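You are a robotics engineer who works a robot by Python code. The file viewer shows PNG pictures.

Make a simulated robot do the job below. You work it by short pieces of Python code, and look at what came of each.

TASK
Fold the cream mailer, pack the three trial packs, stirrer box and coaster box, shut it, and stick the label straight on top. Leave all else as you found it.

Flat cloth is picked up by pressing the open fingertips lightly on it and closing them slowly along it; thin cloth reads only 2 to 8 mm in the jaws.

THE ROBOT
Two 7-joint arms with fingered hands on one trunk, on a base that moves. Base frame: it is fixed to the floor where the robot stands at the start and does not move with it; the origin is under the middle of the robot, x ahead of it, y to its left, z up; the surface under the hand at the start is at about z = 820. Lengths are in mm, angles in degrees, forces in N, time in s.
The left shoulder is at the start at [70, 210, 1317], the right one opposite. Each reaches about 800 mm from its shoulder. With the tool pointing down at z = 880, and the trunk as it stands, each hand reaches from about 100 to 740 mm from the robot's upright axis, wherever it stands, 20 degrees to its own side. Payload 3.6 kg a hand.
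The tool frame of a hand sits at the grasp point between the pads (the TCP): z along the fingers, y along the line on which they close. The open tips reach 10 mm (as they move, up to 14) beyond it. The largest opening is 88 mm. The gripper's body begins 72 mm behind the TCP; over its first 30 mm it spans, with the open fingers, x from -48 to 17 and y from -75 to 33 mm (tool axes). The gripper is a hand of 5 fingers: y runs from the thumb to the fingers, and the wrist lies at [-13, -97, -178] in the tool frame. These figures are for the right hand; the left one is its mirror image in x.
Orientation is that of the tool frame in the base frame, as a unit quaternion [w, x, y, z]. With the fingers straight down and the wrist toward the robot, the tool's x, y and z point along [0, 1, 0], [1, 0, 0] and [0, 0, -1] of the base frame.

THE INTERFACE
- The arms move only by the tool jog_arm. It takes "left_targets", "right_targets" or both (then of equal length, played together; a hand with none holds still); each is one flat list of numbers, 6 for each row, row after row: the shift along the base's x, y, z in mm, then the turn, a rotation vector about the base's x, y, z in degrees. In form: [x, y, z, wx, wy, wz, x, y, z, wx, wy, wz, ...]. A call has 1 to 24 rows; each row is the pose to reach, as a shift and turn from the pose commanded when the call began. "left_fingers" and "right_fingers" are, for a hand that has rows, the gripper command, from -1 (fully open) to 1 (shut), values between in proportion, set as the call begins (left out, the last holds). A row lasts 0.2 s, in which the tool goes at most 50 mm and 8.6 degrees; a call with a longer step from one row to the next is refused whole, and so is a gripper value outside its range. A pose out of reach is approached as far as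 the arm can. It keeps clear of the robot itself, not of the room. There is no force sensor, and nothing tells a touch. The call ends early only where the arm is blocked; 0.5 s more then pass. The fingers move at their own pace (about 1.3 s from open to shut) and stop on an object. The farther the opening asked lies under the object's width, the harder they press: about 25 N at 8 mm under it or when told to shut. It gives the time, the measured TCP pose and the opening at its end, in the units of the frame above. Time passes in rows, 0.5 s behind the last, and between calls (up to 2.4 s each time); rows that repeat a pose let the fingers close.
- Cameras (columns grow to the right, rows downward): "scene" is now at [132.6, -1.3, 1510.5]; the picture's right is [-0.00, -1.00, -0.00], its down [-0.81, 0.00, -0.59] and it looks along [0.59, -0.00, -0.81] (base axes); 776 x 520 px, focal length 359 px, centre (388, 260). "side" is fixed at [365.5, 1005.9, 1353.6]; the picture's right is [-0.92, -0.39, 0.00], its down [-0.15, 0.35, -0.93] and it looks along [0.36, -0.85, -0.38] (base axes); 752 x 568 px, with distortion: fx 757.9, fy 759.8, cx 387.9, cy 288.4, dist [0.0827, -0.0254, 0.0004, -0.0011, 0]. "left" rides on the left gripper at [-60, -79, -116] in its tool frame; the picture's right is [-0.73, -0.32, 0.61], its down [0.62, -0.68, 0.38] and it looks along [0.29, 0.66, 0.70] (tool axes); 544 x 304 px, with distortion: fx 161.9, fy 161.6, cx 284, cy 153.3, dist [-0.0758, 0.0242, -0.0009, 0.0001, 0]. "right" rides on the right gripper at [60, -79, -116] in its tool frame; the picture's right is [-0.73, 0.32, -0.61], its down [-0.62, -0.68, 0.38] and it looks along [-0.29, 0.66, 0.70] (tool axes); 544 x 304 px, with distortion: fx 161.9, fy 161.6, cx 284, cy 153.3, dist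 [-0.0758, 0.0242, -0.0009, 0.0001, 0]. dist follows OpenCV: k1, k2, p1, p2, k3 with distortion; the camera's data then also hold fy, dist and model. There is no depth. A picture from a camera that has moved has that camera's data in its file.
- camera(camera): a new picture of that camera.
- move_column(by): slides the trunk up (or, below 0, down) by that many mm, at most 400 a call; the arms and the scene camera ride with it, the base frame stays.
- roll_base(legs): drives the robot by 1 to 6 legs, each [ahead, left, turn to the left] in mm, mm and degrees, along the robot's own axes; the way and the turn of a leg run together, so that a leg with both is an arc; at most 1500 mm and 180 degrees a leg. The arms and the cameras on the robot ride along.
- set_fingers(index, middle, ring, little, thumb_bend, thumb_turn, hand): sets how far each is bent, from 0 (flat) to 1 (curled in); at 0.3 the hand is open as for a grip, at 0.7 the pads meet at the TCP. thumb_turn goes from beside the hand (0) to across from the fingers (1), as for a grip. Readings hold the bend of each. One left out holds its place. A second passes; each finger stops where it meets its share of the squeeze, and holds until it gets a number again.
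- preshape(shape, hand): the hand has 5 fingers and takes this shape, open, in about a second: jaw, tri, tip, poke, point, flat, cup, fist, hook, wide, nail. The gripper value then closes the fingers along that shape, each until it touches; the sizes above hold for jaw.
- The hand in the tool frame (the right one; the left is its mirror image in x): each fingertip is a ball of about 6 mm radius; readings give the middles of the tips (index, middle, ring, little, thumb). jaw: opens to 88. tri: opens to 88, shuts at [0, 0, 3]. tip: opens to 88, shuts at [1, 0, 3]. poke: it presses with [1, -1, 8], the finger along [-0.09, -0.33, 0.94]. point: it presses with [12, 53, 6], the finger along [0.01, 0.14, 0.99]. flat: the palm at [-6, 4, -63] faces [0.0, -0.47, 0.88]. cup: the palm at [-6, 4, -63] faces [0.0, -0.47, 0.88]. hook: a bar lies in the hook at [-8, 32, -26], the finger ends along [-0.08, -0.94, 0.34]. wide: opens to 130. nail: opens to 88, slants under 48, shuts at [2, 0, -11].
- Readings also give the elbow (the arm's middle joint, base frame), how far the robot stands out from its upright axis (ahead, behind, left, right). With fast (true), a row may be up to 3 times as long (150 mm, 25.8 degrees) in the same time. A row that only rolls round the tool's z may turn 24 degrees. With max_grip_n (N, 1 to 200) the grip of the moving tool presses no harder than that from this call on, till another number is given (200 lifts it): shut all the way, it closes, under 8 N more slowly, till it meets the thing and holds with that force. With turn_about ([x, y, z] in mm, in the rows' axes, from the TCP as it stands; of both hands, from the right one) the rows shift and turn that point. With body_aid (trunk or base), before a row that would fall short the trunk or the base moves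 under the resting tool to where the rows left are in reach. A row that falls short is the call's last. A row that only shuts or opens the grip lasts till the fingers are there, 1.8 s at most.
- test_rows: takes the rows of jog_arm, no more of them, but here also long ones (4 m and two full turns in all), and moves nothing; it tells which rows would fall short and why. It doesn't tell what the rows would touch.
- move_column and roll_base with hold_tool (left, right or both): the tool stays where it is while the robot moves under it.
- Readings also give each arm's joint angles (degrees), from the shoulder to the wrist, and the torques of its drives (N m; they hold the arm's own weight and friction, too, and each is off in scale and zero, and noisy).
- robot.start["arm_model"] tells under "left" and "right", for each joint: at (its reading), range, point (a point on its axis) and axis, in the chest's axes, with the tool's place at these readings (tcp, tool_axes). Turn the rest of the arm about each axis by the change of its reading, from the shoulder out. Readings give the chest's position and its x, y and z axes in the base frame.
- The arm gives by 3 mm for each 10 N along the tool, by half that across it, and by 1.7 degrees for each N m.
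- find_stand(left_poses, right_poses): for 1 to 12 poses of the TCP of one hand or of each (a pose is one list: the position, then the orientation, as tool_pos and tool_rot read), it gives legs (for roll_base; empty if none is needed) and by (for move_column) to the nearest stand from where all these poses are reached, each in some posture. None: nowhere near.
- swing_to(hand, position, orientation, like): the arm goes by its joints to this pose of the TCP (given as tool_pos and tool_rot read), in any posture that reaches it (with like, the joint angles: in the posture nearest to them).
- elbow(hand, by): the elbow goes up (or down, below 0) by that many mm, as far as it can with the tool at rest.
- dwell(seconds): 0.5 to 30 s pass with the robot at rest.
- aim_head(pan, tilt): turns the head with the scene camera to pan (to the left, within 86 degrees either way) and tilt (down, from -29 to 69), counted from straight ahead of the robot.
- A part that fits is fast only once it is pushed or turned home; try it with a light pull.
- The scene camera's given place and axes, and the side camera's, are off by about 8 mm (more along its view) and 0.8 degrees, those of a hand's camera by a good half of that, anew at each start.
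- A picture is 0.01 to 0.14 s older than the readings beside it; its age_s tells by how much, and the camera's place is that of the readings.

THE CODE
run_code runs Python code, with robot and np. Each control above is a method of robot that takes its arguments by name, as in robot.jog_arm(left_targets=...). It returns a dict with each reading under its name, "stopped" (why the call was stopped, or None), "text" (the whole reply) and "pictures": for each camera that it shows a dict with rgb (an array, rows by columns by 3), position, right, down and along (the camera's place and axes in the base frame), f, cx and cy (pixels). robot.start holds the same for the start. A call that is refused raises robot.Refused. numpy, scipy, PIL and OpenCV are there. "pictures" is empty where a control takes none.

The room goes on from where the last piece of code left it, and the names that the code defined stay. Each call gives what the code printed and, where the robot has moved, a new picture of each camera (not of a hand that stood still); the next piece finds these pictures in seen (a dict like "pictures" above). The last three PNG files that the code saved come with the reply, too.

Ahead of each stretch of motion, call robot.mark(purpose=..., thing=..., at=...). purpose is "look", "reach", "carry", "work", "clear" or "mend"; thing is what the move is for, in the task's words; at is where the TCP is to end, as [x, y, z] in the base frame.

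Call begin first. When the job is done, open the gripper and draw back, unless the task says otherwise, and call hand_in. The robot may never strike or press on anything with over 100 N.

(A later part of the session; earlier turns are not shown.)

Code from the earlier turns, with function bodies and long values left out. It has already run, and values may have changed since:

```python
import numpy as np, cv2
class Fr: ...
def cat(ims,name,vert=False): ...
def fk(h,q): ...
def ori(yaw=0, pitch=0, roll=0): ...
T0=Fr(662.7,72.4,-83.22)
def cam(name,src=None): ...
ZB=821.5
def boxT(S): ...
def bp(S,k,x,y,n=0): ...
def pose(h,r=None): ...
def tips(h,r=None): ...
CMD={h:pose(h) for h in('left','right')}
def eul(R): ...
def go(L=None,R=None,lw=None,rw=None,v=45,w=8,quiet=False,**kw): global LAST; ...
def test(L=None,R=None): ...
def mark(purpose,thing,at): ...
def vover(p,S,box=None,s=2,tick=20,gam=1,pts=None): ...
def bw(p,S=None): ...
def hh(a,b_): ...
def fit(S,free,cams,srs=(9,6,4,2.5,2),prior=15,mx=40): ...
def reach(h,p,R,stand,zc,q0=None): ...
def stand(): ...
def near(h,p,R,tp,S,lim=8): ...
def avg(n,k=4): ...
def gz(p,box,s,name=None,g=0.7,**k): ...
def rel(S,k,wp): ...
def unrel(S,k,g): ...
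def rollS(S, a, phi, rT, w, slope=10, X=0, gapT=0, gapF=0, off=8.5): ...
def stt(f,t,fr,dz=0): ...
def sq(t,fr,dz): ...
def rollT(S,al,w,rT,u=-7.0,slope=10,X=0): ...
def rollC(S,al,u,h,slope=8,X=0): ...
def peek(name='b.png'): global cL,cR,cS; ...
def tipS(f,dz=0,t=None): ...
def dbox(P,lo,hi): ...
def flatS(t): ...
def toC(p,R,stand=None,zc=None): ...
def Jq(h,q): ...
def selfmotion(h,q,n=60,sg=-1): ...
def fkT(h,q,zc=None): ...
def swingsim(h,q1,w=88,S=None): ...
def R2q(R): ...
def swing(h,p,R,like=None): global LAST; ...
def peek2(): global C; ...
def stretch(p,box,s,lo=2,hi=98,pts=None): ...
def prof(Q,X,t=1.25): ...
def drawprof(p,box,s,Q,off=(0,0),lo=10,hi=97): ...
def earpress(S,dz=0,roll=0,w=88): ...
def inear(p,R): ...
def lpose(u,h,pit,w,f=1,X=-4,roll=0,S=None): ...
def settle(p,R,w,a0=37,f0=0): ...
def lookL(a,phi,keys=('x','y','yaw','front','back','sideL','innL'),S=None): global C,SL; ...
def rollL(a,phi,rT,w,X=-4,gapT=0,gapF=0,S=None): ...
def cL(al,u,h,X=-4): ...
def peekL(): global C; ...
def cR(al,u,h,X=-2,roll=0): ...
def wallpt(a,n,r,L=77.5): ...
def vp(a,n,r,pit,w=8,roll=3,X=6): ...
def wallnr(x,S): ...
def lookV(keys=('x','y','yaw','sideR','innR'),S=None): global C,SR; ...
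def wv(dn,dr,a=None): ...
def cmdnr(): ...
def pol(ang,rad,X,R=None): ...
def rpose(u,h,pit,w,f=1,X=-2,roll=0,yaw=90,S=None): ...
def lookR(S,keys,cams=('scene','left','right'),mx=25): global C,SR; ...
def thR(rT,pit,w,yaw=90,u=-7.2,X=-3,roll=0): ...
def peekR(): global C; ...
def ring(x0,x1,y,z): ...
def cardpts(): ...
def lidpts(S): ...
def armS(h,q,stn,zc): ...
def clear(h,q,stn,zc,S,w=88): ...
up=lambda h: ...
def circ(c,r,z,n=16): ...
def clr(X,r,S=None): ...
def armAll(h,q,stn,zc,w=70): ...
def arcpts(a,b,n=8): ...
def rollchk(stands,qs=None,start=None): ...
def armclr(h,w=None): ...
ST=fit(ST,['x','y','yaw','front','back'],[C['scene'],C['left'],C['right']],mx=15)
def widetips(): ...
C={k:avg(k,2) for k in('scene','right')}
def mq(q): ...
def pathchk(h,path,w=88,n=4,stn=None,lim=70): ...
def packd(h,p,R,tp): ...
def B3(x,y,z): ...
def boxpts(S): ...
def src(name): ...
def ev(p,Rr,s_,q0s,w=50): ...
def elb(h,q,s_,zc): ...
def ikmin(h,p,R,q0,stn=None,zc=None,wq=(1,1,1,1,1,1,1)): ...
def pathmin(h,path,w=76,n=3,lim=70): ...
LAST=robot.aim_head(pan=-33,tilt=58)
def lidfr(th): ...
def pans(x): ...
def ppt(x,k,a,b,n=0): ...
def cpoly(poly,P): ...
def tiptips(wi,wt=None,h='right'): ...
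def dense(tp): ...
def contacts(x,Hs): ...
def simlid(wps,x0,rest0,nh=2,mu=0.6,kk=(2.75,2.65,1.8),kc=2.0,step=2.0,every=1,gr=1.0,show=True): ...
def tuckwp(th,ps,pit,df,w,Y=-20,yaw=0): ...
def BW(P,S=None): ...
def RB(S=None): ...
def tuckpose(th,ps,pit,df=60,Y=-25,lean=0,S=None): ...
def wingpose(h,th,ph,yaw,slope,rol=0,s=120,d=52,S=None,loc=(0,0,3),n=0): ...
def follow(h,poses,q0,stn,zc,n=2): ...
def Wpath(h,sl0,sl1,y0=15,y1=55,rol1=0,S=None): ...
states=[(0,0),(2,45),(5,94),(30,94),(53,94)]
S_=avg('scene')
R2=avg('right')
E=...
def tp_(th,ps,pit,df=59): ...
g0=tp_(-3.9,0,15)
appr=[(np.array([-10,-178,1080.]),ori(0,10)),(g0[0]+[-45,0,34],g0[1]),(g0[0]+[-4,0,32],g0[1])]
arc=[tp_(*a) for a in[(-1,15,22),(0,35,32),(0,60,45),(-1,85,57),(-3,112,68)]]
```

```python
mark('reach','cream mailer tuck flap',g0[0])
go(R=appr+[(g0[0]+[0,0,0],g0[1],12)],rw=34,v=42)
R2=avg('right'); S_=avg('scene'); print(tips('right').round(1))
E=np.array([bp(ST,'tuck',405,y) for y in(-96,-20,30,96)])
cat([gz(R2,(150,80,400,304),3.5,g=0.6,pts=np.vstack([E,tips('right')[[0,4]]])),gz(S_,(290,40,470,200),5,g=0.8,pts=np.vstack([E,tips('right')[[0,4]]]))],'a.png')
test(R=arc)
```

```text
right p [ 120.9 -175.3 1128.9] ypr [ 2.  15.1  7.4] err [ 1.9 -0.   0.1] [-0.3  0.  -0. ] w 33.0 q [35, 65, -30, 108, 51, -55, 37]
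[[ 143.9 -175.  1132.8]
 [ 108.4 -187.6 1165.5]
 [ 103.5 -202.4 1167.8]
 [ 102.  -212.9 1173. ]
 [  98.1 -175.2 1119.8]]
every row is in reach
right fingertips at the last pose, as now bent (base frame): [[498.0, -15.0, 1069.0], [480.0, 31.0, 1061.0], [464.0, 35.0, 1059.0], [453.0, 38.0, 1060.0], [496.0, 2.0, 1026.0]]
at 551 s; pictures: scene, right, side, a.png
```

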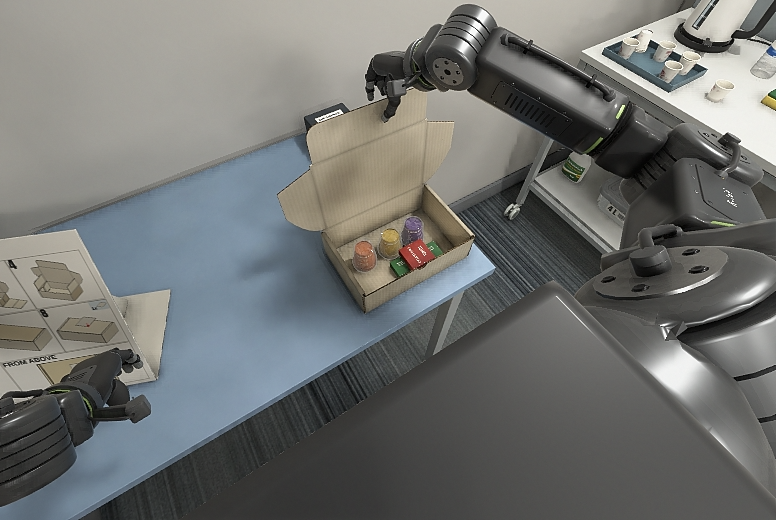

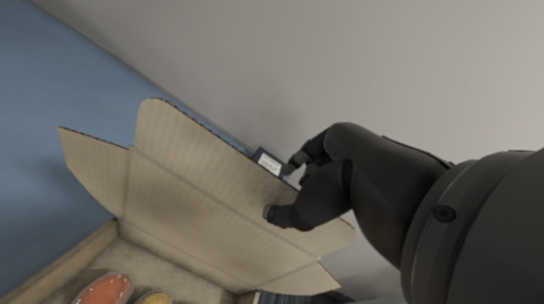

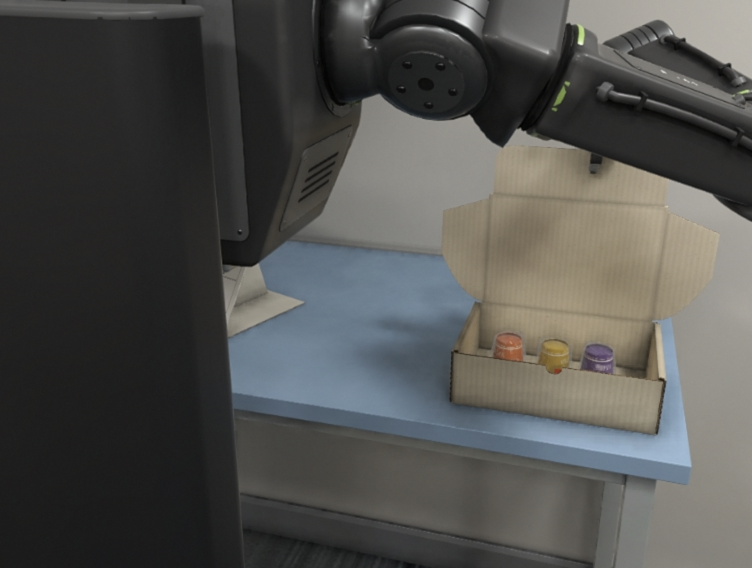

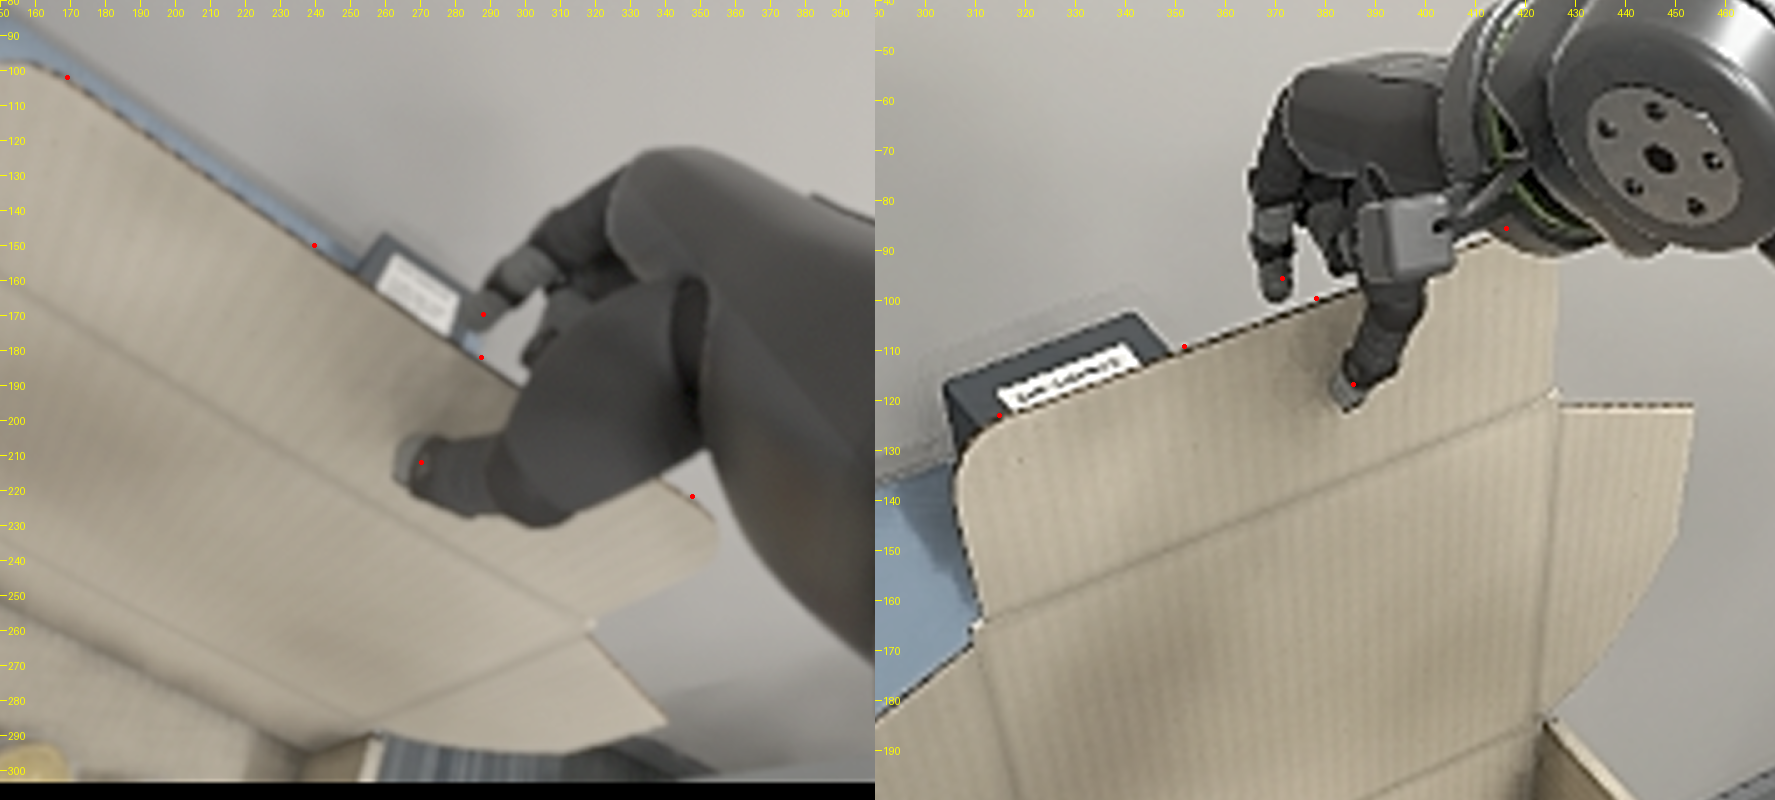

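```python
mark('work','cream mailer tuck flap',arc[-1][0])
g1=tp_(-3,6,15)
go(R=[(g1[0],g1[1],6)],rw=0,max_grip_n=10)
go(R=[(*arc[0],14),(*arc[1],12),(*arc[2],12)],w=6)
R2=avg('right'); S_=avg('scene'); D_=avg('side')
S2=fit(dict(ST,lid=1.5,tuck=60),['x','y','yaw','lid','tuck'],[S_,R2,D_]); print({k:S2[k] for k in('x','y','yaw','lid','tuck')})
cat([vover(R2,S2,(50,0,450,304),2.4,gam=.6),vover(S_,S2,(260,70,500,320),3.2)],'a.png')
```

```text
right p [ 110.1 -172.5 1128.9] ypr [ 2.  15.1  7.4] err [ 0.8  2.8 -0.2] [-0.3  0.  -0. ] w 7.2 q [33, 67, -30, 111, 51, -54, 38]
right p [  49.  -172.8 1107.3] ypr [ 5.8 45.6  5.6] err [-2.1  2.4  8.2] [-0.  -0.4  0.2] w 0.0 q [-20, 61, 3, 124, -12, -23, 76]
{'x': 15.7, 'y': -154.2, 'yaw': -0.8, 'lid': 9.9, 'tuck': 40.4}
at 554 s; pictures: scene, right, side, a.png
```

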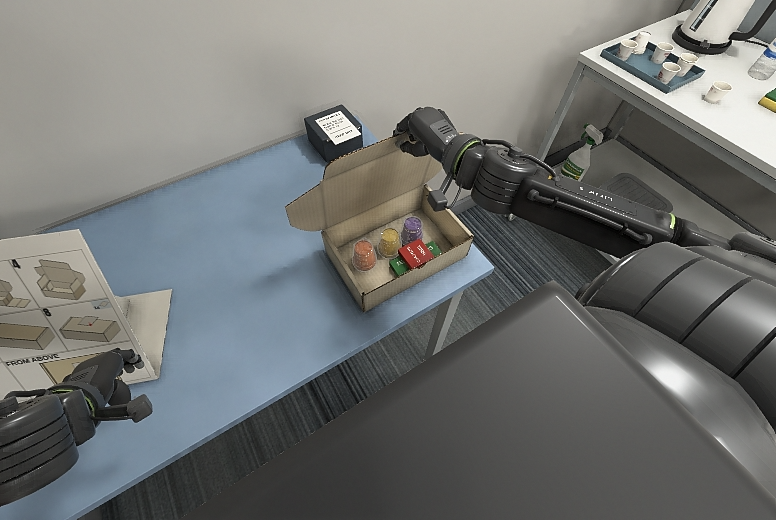

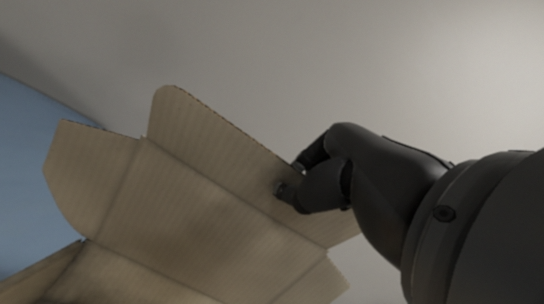

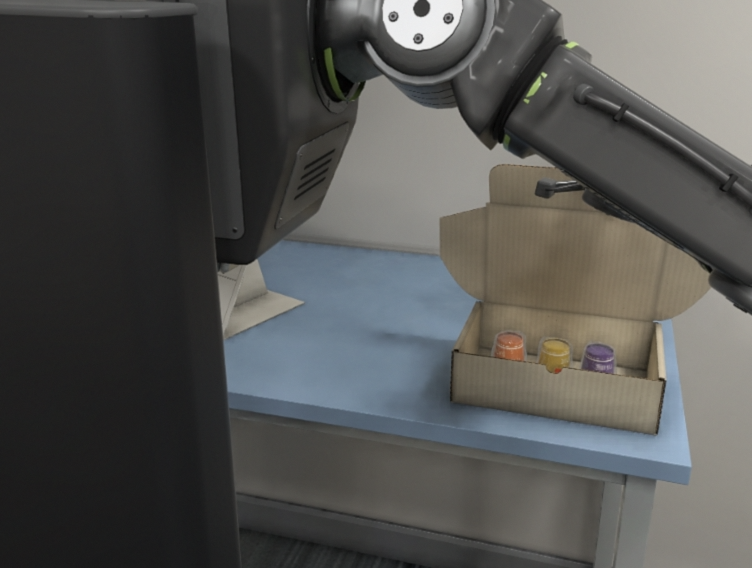

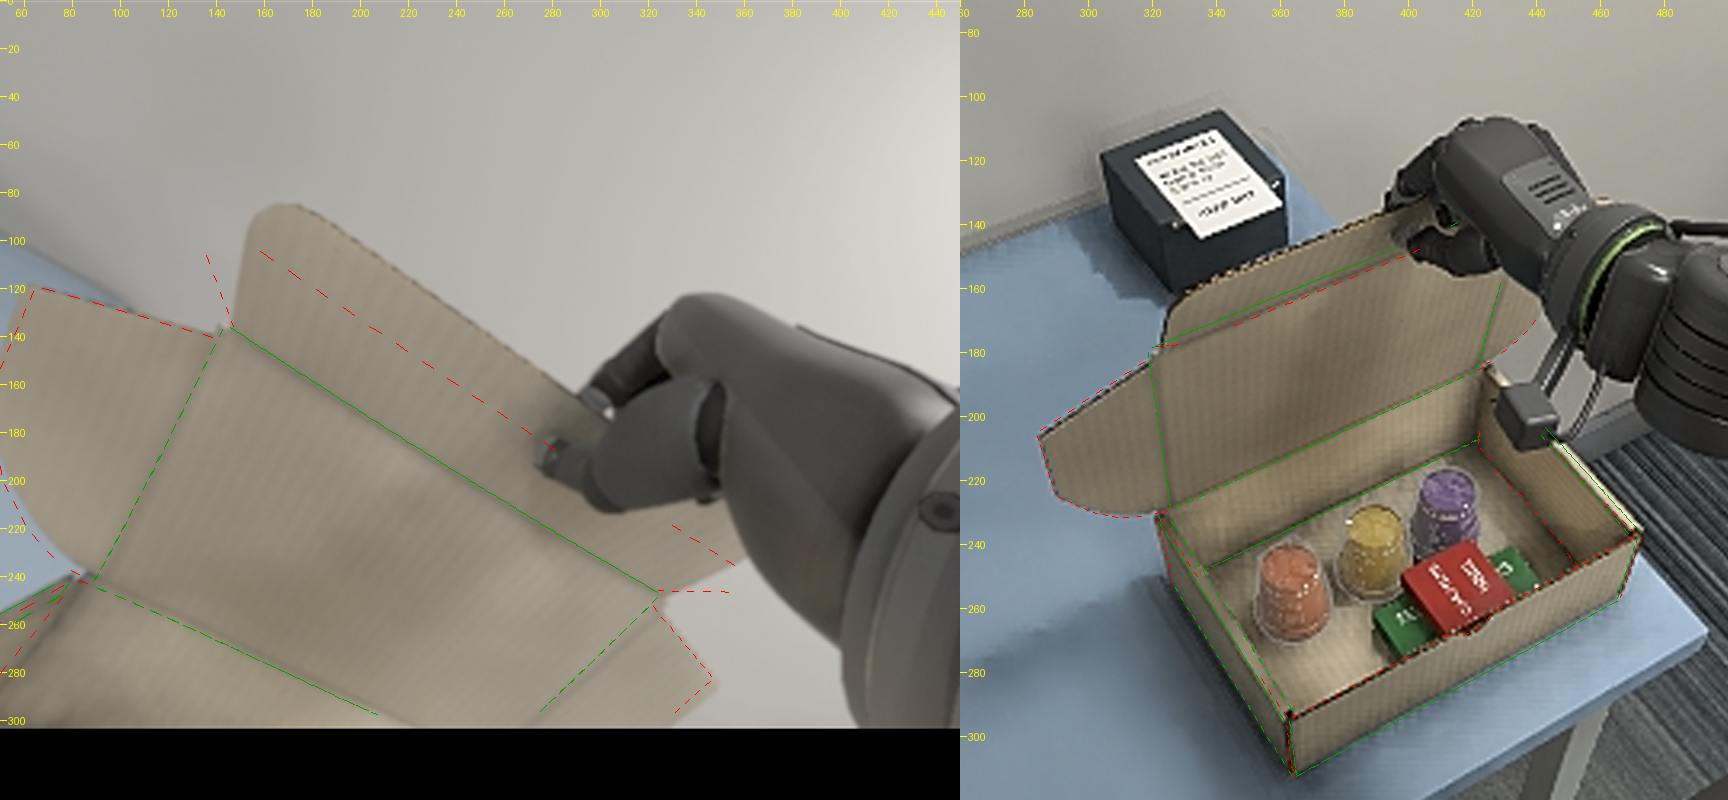

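```python
S2=fit(dict(ST,lid=10,tuck=15),['x','y','yaw','lid','tuck'],[S_,R2,D_]); print({k:S2[k] for k in('x','y','yaw','lid','tuck')})
print(LAST['right_fingertips'],LAST['right_bend'],LAST['right_joint torques'],LAST['chest position'],LAST['chest axes'])
Rk,t=boxT(S2)['tuck']; print(((tips('right')-t)@Rk).round(1))
print(near('right',*pose('right'),LAST['right_fingertips'],S2,10)); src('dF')
cat([vover(R2,S2,(100,40,420,304),3,gam=.6,pts=tips('right')),vover(S_,S2,(280,70,480,260),4.2,pts=tips('right'))],'a.png')
print(LAST['text'][-1500:])
```

```text
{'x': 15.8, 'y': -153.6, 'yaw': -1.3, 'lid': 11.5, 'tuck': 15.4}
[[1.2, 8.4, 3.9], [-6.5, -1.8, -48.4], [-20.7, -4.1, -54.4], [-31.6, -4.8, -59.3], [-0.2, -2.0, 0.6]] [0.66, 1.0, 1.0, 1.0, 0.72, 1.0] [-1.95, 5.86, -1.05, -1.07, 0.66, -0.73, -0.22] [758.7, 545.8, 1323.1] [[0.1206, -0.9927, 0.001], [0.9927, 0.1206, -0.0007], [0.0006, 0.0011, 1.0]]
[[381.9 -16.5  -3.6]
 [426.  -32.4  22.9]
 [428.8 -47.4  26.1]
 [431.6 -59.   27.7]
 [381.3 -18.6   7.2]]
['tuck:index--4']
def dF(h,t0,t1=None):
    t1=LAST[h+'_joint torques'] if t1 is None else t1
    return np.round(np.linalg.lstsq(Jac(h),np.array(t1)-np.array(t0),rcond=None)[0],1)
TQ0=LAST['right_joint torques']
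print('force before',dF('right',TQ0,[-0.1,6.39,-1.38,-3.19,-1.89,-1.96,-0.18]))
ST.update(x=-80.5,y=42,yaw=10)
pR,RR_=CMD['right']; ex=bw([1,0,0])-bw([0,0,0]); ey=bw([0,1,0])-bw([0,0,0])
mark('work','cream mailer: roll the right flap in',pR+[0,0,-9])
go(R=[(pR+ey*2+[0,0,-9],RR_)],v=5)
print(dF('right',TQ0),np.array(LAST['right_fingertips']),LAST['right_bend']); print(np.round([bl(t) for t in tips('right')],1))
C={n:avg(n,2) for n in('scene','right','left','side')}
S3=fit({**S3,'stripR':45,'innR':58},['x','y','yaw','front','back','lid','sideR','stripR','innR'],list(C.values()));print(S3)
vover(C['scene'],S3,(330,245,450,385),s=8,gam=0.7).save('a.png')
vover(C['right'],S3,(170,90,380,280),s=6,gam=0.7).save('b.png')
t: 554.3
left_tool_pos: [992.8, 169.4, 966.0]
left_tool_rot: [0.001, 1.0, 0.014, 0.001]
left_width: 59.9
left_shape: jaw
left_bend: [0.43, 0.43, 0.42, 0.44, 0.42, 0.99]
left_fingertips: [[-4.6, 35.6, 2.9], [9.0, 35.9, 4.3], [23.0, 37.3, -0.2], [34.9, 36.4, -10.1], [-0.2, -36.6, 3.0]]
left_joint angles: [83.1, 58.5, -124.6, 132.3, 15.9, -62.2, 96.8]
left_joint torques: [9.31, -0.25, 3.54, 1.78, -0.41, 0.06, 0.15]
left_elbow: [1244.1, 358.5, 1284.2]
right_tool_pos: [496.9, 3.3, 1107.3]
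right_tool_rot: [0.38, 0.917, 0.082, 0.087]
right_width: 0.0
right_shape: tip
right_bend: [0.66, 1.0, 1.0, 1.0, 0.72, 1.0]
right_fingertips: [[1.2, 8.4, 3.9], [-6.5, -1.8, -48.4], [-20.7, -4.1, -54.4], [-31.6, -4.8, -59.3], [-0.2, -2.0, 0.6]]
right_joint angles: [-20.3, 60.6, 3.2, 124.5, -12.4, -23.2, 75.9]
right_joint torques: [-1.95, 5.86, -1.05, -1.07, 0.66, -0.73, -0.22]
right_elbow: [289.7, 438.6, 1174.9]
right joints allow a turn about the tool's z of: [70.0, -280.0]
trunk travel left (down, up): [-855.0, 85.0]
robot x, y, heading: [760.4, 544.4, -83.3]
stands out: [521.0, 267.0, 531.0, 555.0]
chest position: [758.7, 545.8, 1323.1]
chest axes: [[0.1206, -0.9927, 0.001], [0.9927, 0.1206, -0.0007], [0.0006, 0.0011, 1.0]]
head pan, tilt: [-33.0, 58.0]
at 554 s; pictures: a.png
```

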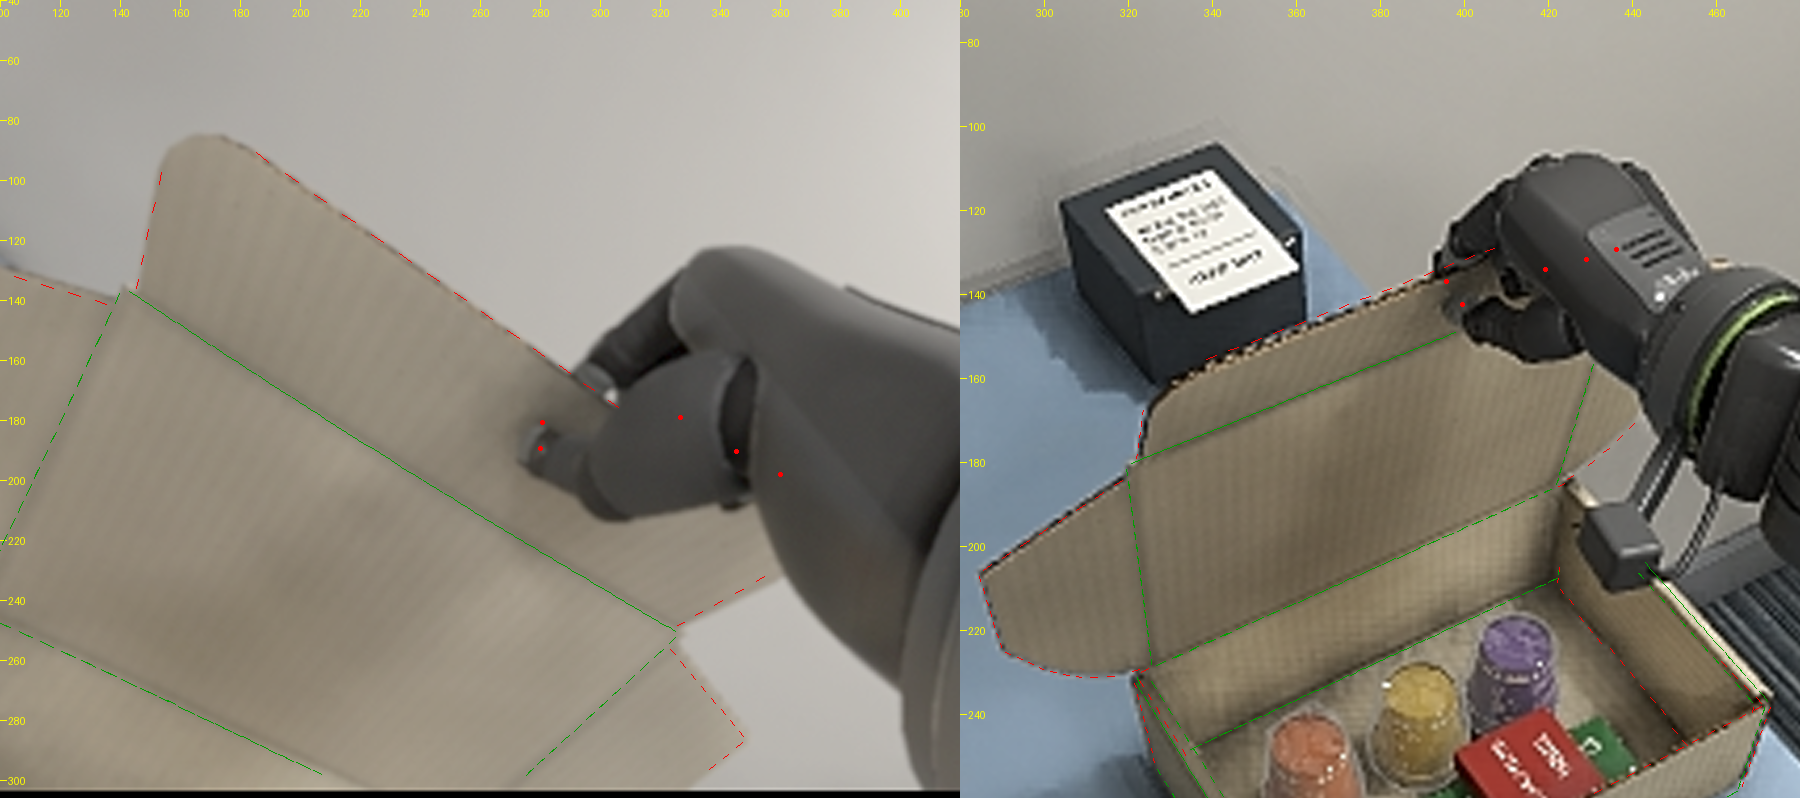

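```python
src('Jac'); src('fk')
def gcols(h,q):
    p,R,pts,ax=fk(h,q); pts=np.array(pts); ax=np.array(ax); g=np.array([0,0,9.81])
    P=[((pts[1]+pts[3])/2,3),(pts[3],3),((pts[3]+pts[5])/2,5),(pts[5],5),(pts[5]*0.5+p*0.5,7)]
    return np.array([[ax[j]@np.cross((c-pts[j])/1000,g) if j<n else 0 for c,n in P] for j in range(7)])
data=[('right',[23.7,105.8,-85.9,140.2,-22.3,-40.5,113.2],[1.41,8.34,2.94,1.47,-0.26,-0.12,0]),('left',[83.5,58.7,-124.6,132.7,16.3,-62.3,96.6],[9.68,-0.62,3.59,1.44,-0.4,0.12,0.13])]
from scipy.optimize import nnls
A=np.vstack([gcols(h,q) for h,q,t in data]); b=np.concatenate([t for h,q,t in data]); MS,_=nnls(A,b); print(MS,(A@MS-b).round(2))
def force(h):
    q=LAST[h+'_joint angles']; r=np.array(LAST[h+'_joint torques'])-gcols(h,q)@MS
    p,R,pts,ax=fk(h,q); J=np.array([np.cross(ax[j],(p-pts[j])/1000) for j in range(7)]); W=np.array([.5,.5,.7,1,2,2,2])
    f=np.linalg.lstsq(J*W[:,None],r*W,rcond=None)[0]; return (Fr(*stand()).R@f).round(1),(r-J@f).round(2)
print(force('right'),force('left'))
```

```text
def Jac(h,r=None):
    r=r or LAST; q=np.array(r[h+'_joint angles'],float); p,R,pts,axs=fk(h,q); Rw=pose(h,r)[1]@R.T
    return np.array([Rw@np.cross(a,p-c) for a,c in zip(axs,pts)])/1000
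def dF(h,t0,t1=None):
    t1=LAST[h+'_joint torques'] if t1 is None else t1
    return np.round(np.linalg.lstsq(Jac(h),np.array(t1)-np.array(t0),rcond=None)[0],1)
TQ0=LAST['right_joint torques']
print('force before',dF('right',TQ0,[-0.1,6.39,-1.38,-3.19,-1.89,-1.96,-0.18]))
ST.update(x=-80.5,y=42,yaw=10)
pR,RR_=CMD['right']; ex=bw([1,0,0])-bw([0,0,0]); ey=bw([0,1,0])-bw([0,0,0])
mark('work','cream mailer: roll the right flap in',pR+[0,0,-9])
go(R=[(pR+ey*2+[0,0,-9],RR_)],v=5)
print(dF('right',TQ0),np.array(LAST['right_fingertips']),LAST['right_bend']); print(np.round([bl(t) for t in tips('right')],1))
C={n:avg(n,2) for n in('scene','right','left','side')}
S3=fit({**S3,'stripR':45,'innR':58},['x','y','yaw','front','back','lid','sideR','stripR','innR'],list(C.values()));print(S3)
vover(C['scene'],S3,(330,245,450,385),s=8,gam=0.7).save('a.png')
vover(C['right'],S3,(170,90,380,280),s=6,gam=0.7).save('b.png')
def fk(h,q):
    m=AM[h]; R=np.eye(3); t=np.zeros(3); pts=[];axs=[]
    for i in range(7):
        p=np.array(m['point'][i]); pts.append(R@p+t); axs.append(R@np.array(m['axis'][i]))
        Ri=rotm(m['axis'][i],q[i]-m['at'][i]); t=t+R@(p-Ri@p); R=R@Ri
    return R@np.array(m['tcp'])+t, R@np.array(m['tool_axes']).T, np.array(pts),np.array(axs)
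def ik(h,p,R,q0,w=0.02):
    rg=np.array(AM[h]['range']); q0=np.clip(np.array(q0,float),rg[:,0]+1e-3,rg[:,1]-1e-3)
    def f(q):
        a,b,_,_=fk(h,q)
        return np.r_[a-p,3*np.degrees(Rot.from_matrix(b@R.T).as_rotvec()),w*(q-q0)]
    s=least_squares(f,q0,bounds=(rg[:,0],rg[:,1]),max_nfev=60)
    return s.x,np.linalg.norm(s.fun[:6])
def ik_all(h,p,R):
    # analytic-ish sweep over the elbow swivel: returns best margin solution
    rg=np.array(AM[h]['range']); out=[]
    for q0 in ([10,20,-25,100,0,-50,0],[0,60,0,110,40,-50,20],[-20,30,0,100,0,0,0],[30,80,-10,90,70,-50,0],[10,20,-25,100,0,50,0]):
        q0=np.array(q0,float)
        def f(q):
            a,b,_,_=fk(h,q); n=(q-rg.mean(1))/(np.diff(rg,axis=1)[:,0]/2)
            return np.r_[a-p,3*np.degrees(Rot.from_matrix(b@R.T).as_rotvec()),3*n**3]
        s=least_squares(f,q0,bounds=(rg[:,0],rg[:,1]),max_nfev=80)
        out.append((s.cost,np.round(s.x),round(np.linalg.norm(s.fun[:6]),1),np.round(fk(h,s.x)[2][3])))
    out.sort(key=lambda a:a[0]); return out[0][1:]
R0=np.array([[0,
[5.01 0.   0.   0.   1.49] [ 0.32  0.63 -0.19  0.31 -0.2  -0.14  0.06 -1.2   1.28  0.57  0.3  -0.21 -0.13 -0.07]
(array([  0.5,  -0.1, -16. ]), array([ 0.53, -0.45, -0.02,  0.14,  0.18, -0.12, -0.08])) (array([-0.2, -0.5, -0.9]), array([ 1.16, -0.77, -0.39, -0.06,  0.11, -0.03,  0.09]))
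at 554 s; pictures: none, as the robot has not moved
```

```python
ST.update(x=15.8,y=-154,yaw=-0.8)
def tp_(th,ps,pit,df=48.5): return tuckpose(th,ps,pit,df=df,Y=-19,lean=8)
a1=tp_(3,66,47); print(a1[0],CMD['right'][0])
go(R=[(*a1,5)],rw=0,max_grip_n=22); print(force('right'),LAST['chest position'][2],LAST['right_fingertips'][0],LAST['right_fingertips'][4])
R2=avg('right'); S_=avg('scene'); D_=avg('side')
def best(S,keys,cams,inits):
    return [ {k:v for k,v in fit({**S,**i},keys,cams).items() if k in keys} for i in inits]
print(best(ST,['x','y','yaw','lid','tuck'],[S_,R2,D_],[dict(lid=6,tuck=55),dict(lid=10,tuck=25)]))
cat([gz(R2,(50,0,450,304),2.4,g=.6),gz(S_,(260,70,500,320),3.2)],'a.png')
```

```text
[  48.28 -173.87 1086.68] [  51.17 -175.18 1099.1 ]
right p [  48.2 -171.5 1093.4] ypr [ 5.4 47.7  5.3] err [-0.1  2.4  6.7] [-0.1 -0.4  0.3] w 0.0 q [-21, 54, 3, 123, -17, -20, 74]
(array([  5. ,   1.6, -14.6]), array([ 0.43, -0.42, -0.01,  0.17,  0.21, -0.14, -0.08])) 1322.1 [0.5, 8.8, 4.4] [1.0, -1.4, 1.0]
[{'x': 15.6, 'y': -154.2, 'yaw': -1.1, 'lid': 6.0, 'tuck': 50.3}, {'x': 15.7, 'y': -153.9, 'yaw': -1.2, 'lid': 6.4, 'tuck': 39.0}]
at 556 s; pictures: scene, right, side, a.png
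```

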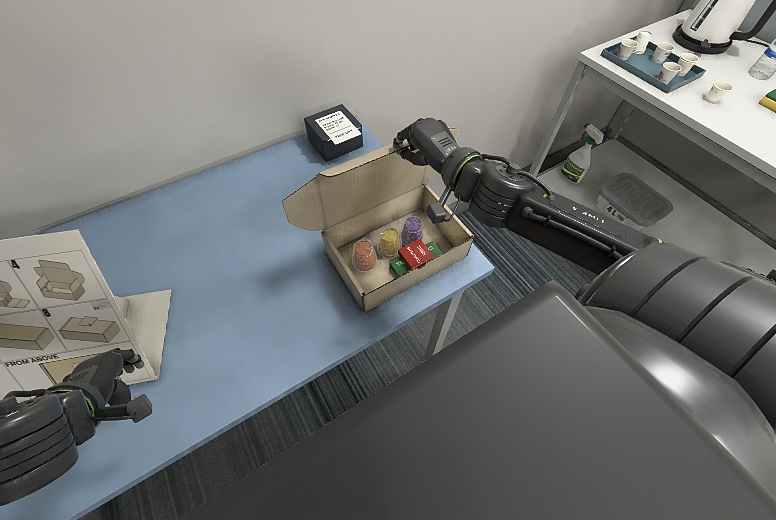

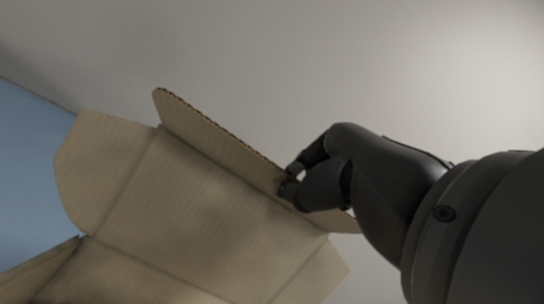

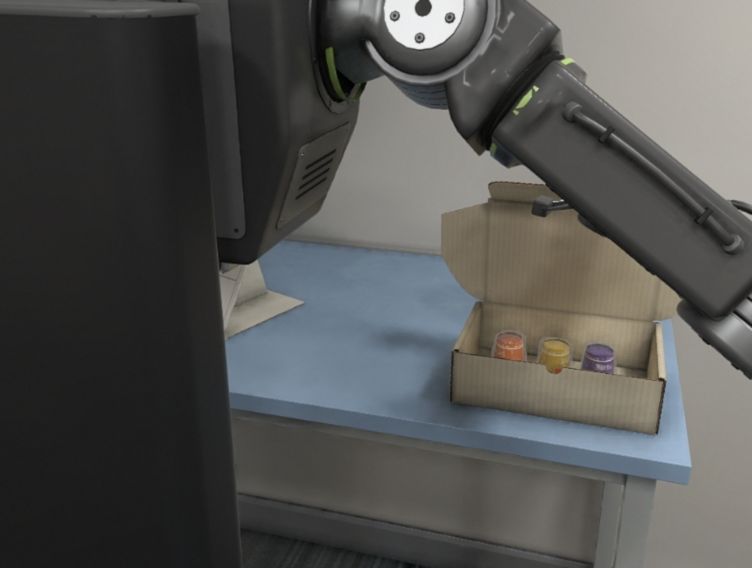

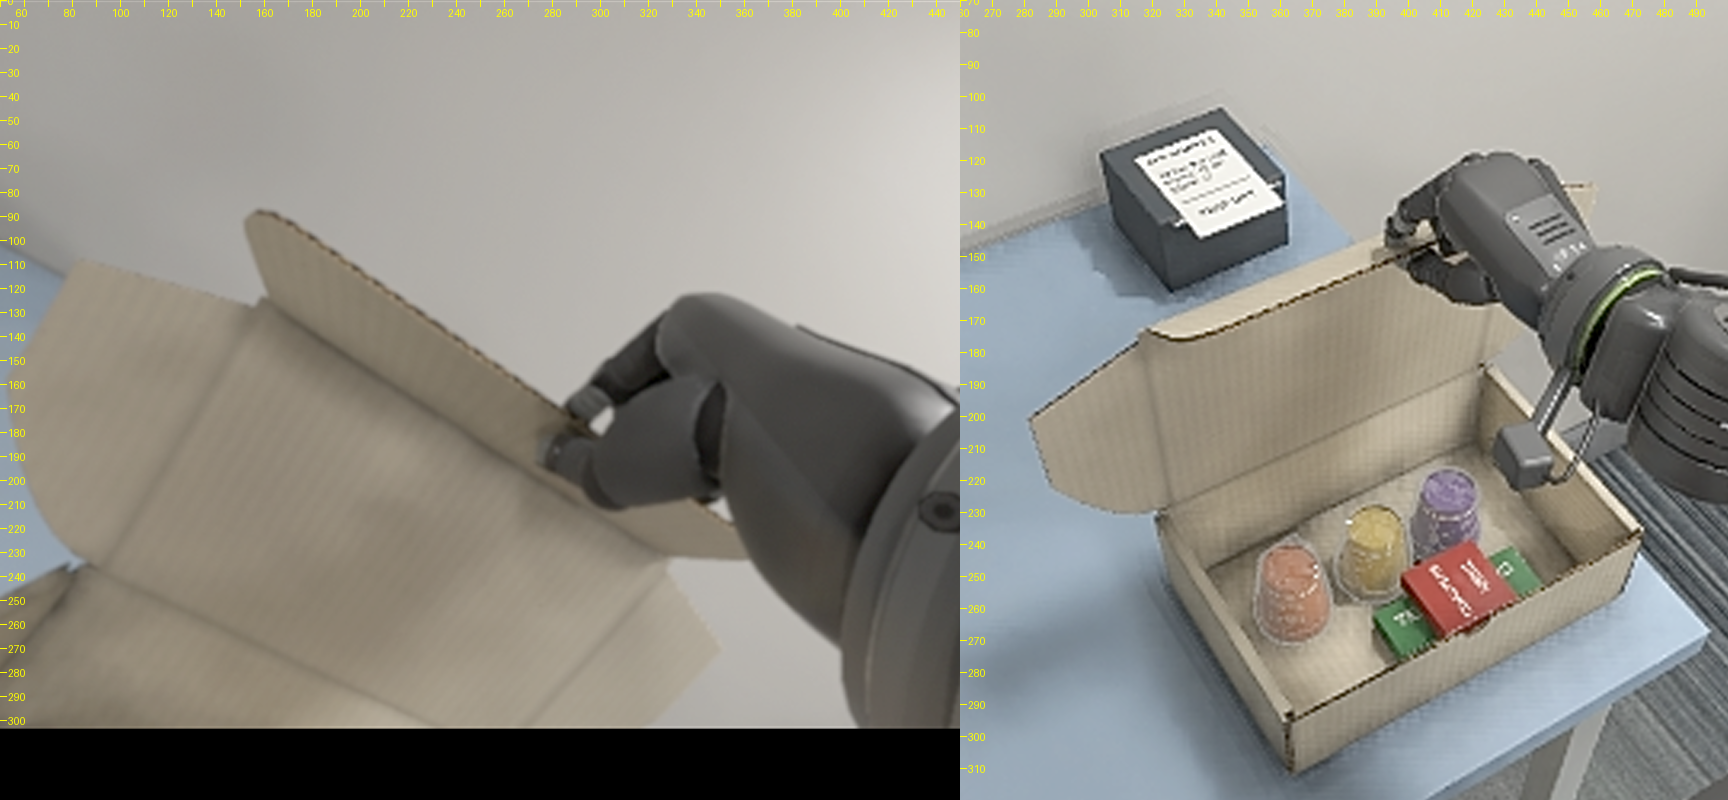

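```python
ST.update(x=15.7,y=-154,yaw=-1.0)
def swivels(h,p,R,q0,stn=None,zc=None,n=9,dq=12):
    out=[]; stn=stn or stand(); zc=zc or LAST['chest position'][2]
    for sg in(1,):
        q=np.array(q0,float)
        for i in range(n):
            qq=q.copy(); qq[0]+=dq*(i>0); qq[2]-=dq*(i>0); q,e=ikmin(h,p,R,qq,stn,zc,wq=(3,.2,3,.2,.2,.2,.2)); out.append((q.copy(),e))
    return out
arc2=[tp_(*a) for a in[(0,85,58),(-3,105,70),(-5,125,82)]]
for q,e in swivels('right',*CMD['right'],LAST['right_joint angles'],n=6):
    print(q.round(),round(e,1),elb('right',q,stand(),1320),[o[0] for o in follow('right',[CMD['right']]+arc2,q,stand(),1320)][1:])
test(R=arc2)
```

```text
[-19.  52.   3. 122. -13. -20.  68.] 0.0 [-423. -303. 1134.] [[-18, 34, 7, 115, -24, -4, 62], [-13, 17, 13, 104, -27, 18, 52], [-5, 9, 18, 89, -24, 40, 41]]
[-15.  72. -13. 122. -43. -31. 113.] 0.1 [-387. -350. 1218.] [[-16, 59, -12, 115, -75, -27, 130], [-9, 55, -23, 104, -103, -40, 153], [0, 49, -31, 89, -120, -54, 165]]
[ -6.  79. -27. 122. -48. -36. 123.] 0.0 [-369. -358. 1247.] [[-7, 70, -28, 115, -73, -39, 136], [-2, 61, -34, 104, -97, -47, 151], [5, 53, -40, 89, -113, -59, 162]]
[  5.  82. -40. 122. -49. -38. 127.] 0.0 [-360. -361. 1261.] [[3, 74, -41, 115, -71, -44, 139], [5, 65, -44, 104, -92, -52, 150], [10, 56, -48, 89, -108, -63, 161]]
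[ 17.  83. -53. 122. -50. -40. 129.] 0.0 [-354. -362. 1269.] [[14, 77, -54, 115, -70, -48, 140], [13, 68, -56, 104, -89, -57, 150], [16, 58, -59, 89, -103, -67, 159]]
[ 28.  84. -65. 122. -50. -41. 130.] 0.0 [-350. -362. 1275.] [[25, 78, -67, 115, -70, -51, 142], [23, 70, -68, 104, -86, -61, 151], [24, 60, -70, 89, -98, -72, 158]]
every row is in reach
right fingertips at the last pose, as now bent (base frame): [[501.0, -28.0, 1051.0], [481.0, 23.0, 1047.0], [466.0, 25.0, 1046.0], [455.0, 27.0, 1045.0], [500.0, -24.0, 1042.0]]
at 556 s; pictures: scene, side
```

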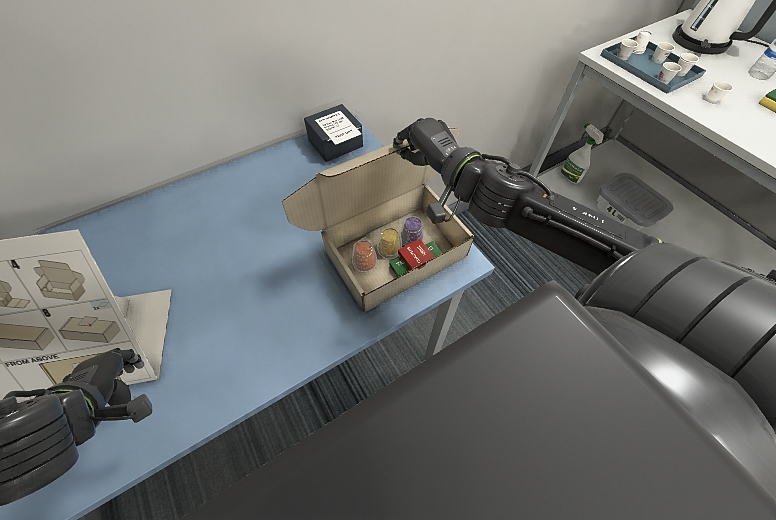

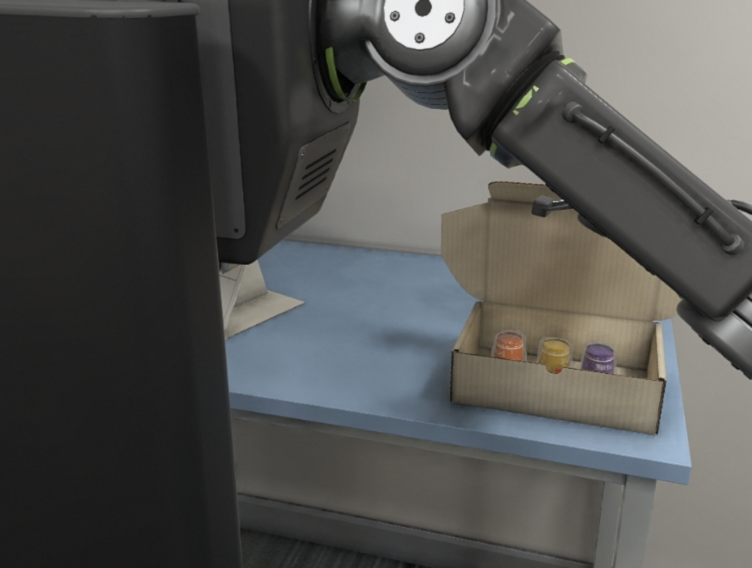

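```python
def look(init,keys=('x','y','yaw','lid','tuck'),cams=('scene','right','side'),name='a.png',bs=(260,70,500,320),br=(50,0,450,304)):
    global C
    C={n:avg(n,2) for n in cams}; S=fit({**ST,**init},list(keys),list(C.values())); print({k:S[k] for k in keys})
    ims=[vover(C[n],S,br,2.4,gam=.6) for n in cams if n in('left','right')]+[vover(C['scene'],S,bs,730/(bs[3]-bs[1]))]
    cat(ims,name); return S
go(R=[(*tp_(0,95,60),6)],rw=0,max_grip_n=200,w=4); print(force('right'),LAST['chest position'][2],LAST['right_fingertips'][0],LAST['right_fingertips'][4])
S2=look(dict(lid=3,tuck=80))
```

```text
right p [  53.6 -172.3 1071.4] ypr [ 6.3 61.4  3.8] err [0.2 1.7 6.6] [-0.1 -1.2  0.2] w 0.0 q [-18, 29, 9, 114, -34, 2, 69]
(array([  4. ,   2. , -15.7]), array([-0.08, -0.22, -0.17,  0.19, -0.09, -0.1 , -0.06])) 1319.8 [0.1, 10.0, 4.0] [1.0, -1.4, 1.0]
{'x': 15.4, 'y': -154.6, 'yaw': -1.2, 'lid': 1.2, 'tuck': 81.7}
at 557 s; pictures: scene, right, side, a.png
```

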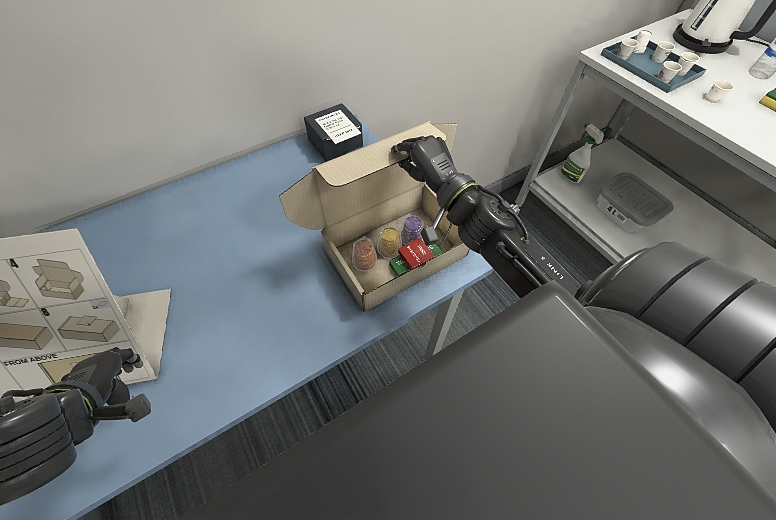

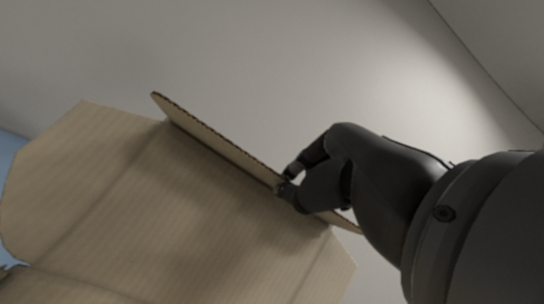

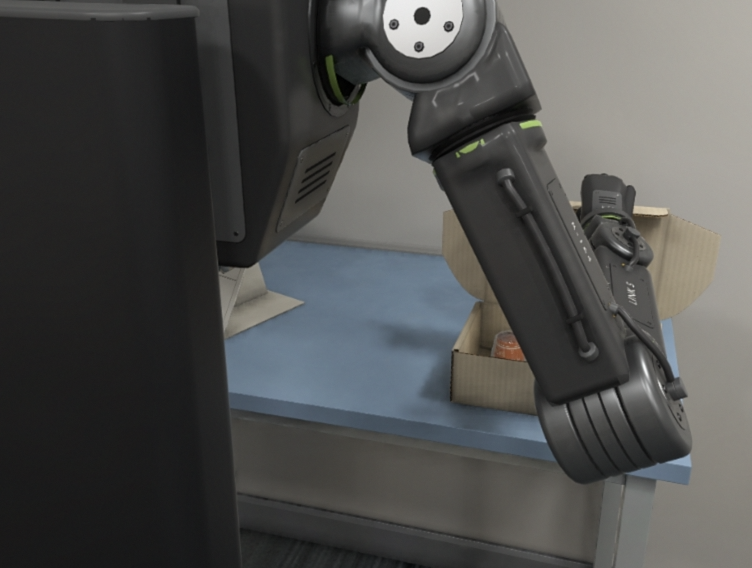

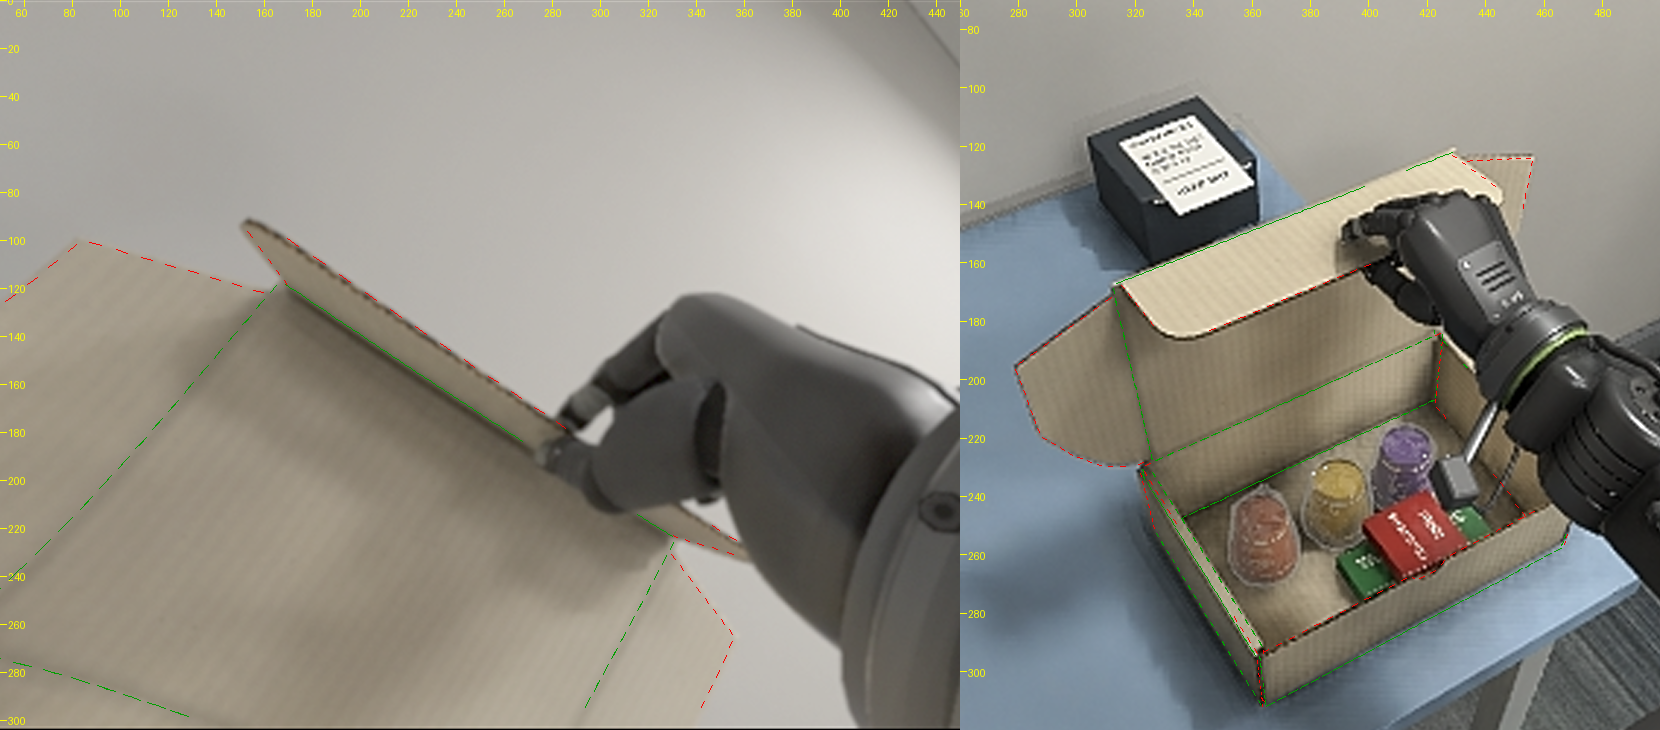

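```python
S3=fit(S2,['x','y','yaw','lid','tuck','tilt','z'],list(C.values()),srs=(3,2,2)); print({k:S3[k] for k in('x','y','yaw','lid','tuck','tilt','z')})
D0=avg('side',3)
pts2=np.array([bw([x,y,0],S2)+[0,0,ZB+z] for x,y,z in[(-87,132.5,0),(-87,132.5,78),(87,132.5,78),(87,132.5,0)]])
Dold=cam('side',robot.start['pictures']) if False else None
cat([gz(D0,(430,270,560,430),6,g=0.7,pts=pts2),gz(C['scene'],(310,220,420,330),8,g=0.7,pts=pts2)],'a.png')
Rk,t=boxT(S2)['tuck']; print(((tips('right')-t)@Rk).round(1)[[0,4]], T0.l(LAST['right_elbow']).round())
```

```text
{'x': 16.4, 'y': -154.7, 'yaw': -1.0, 'lid': 0.2, 'tuck': 82.8, 'tilt': -0.9, 'z': -0.2}
[[377.2 -16.2  -4.2]
 [384.  -15.8   5.4]] [-439. -213. 1058.]
at 557 s; pictures: a.png
```

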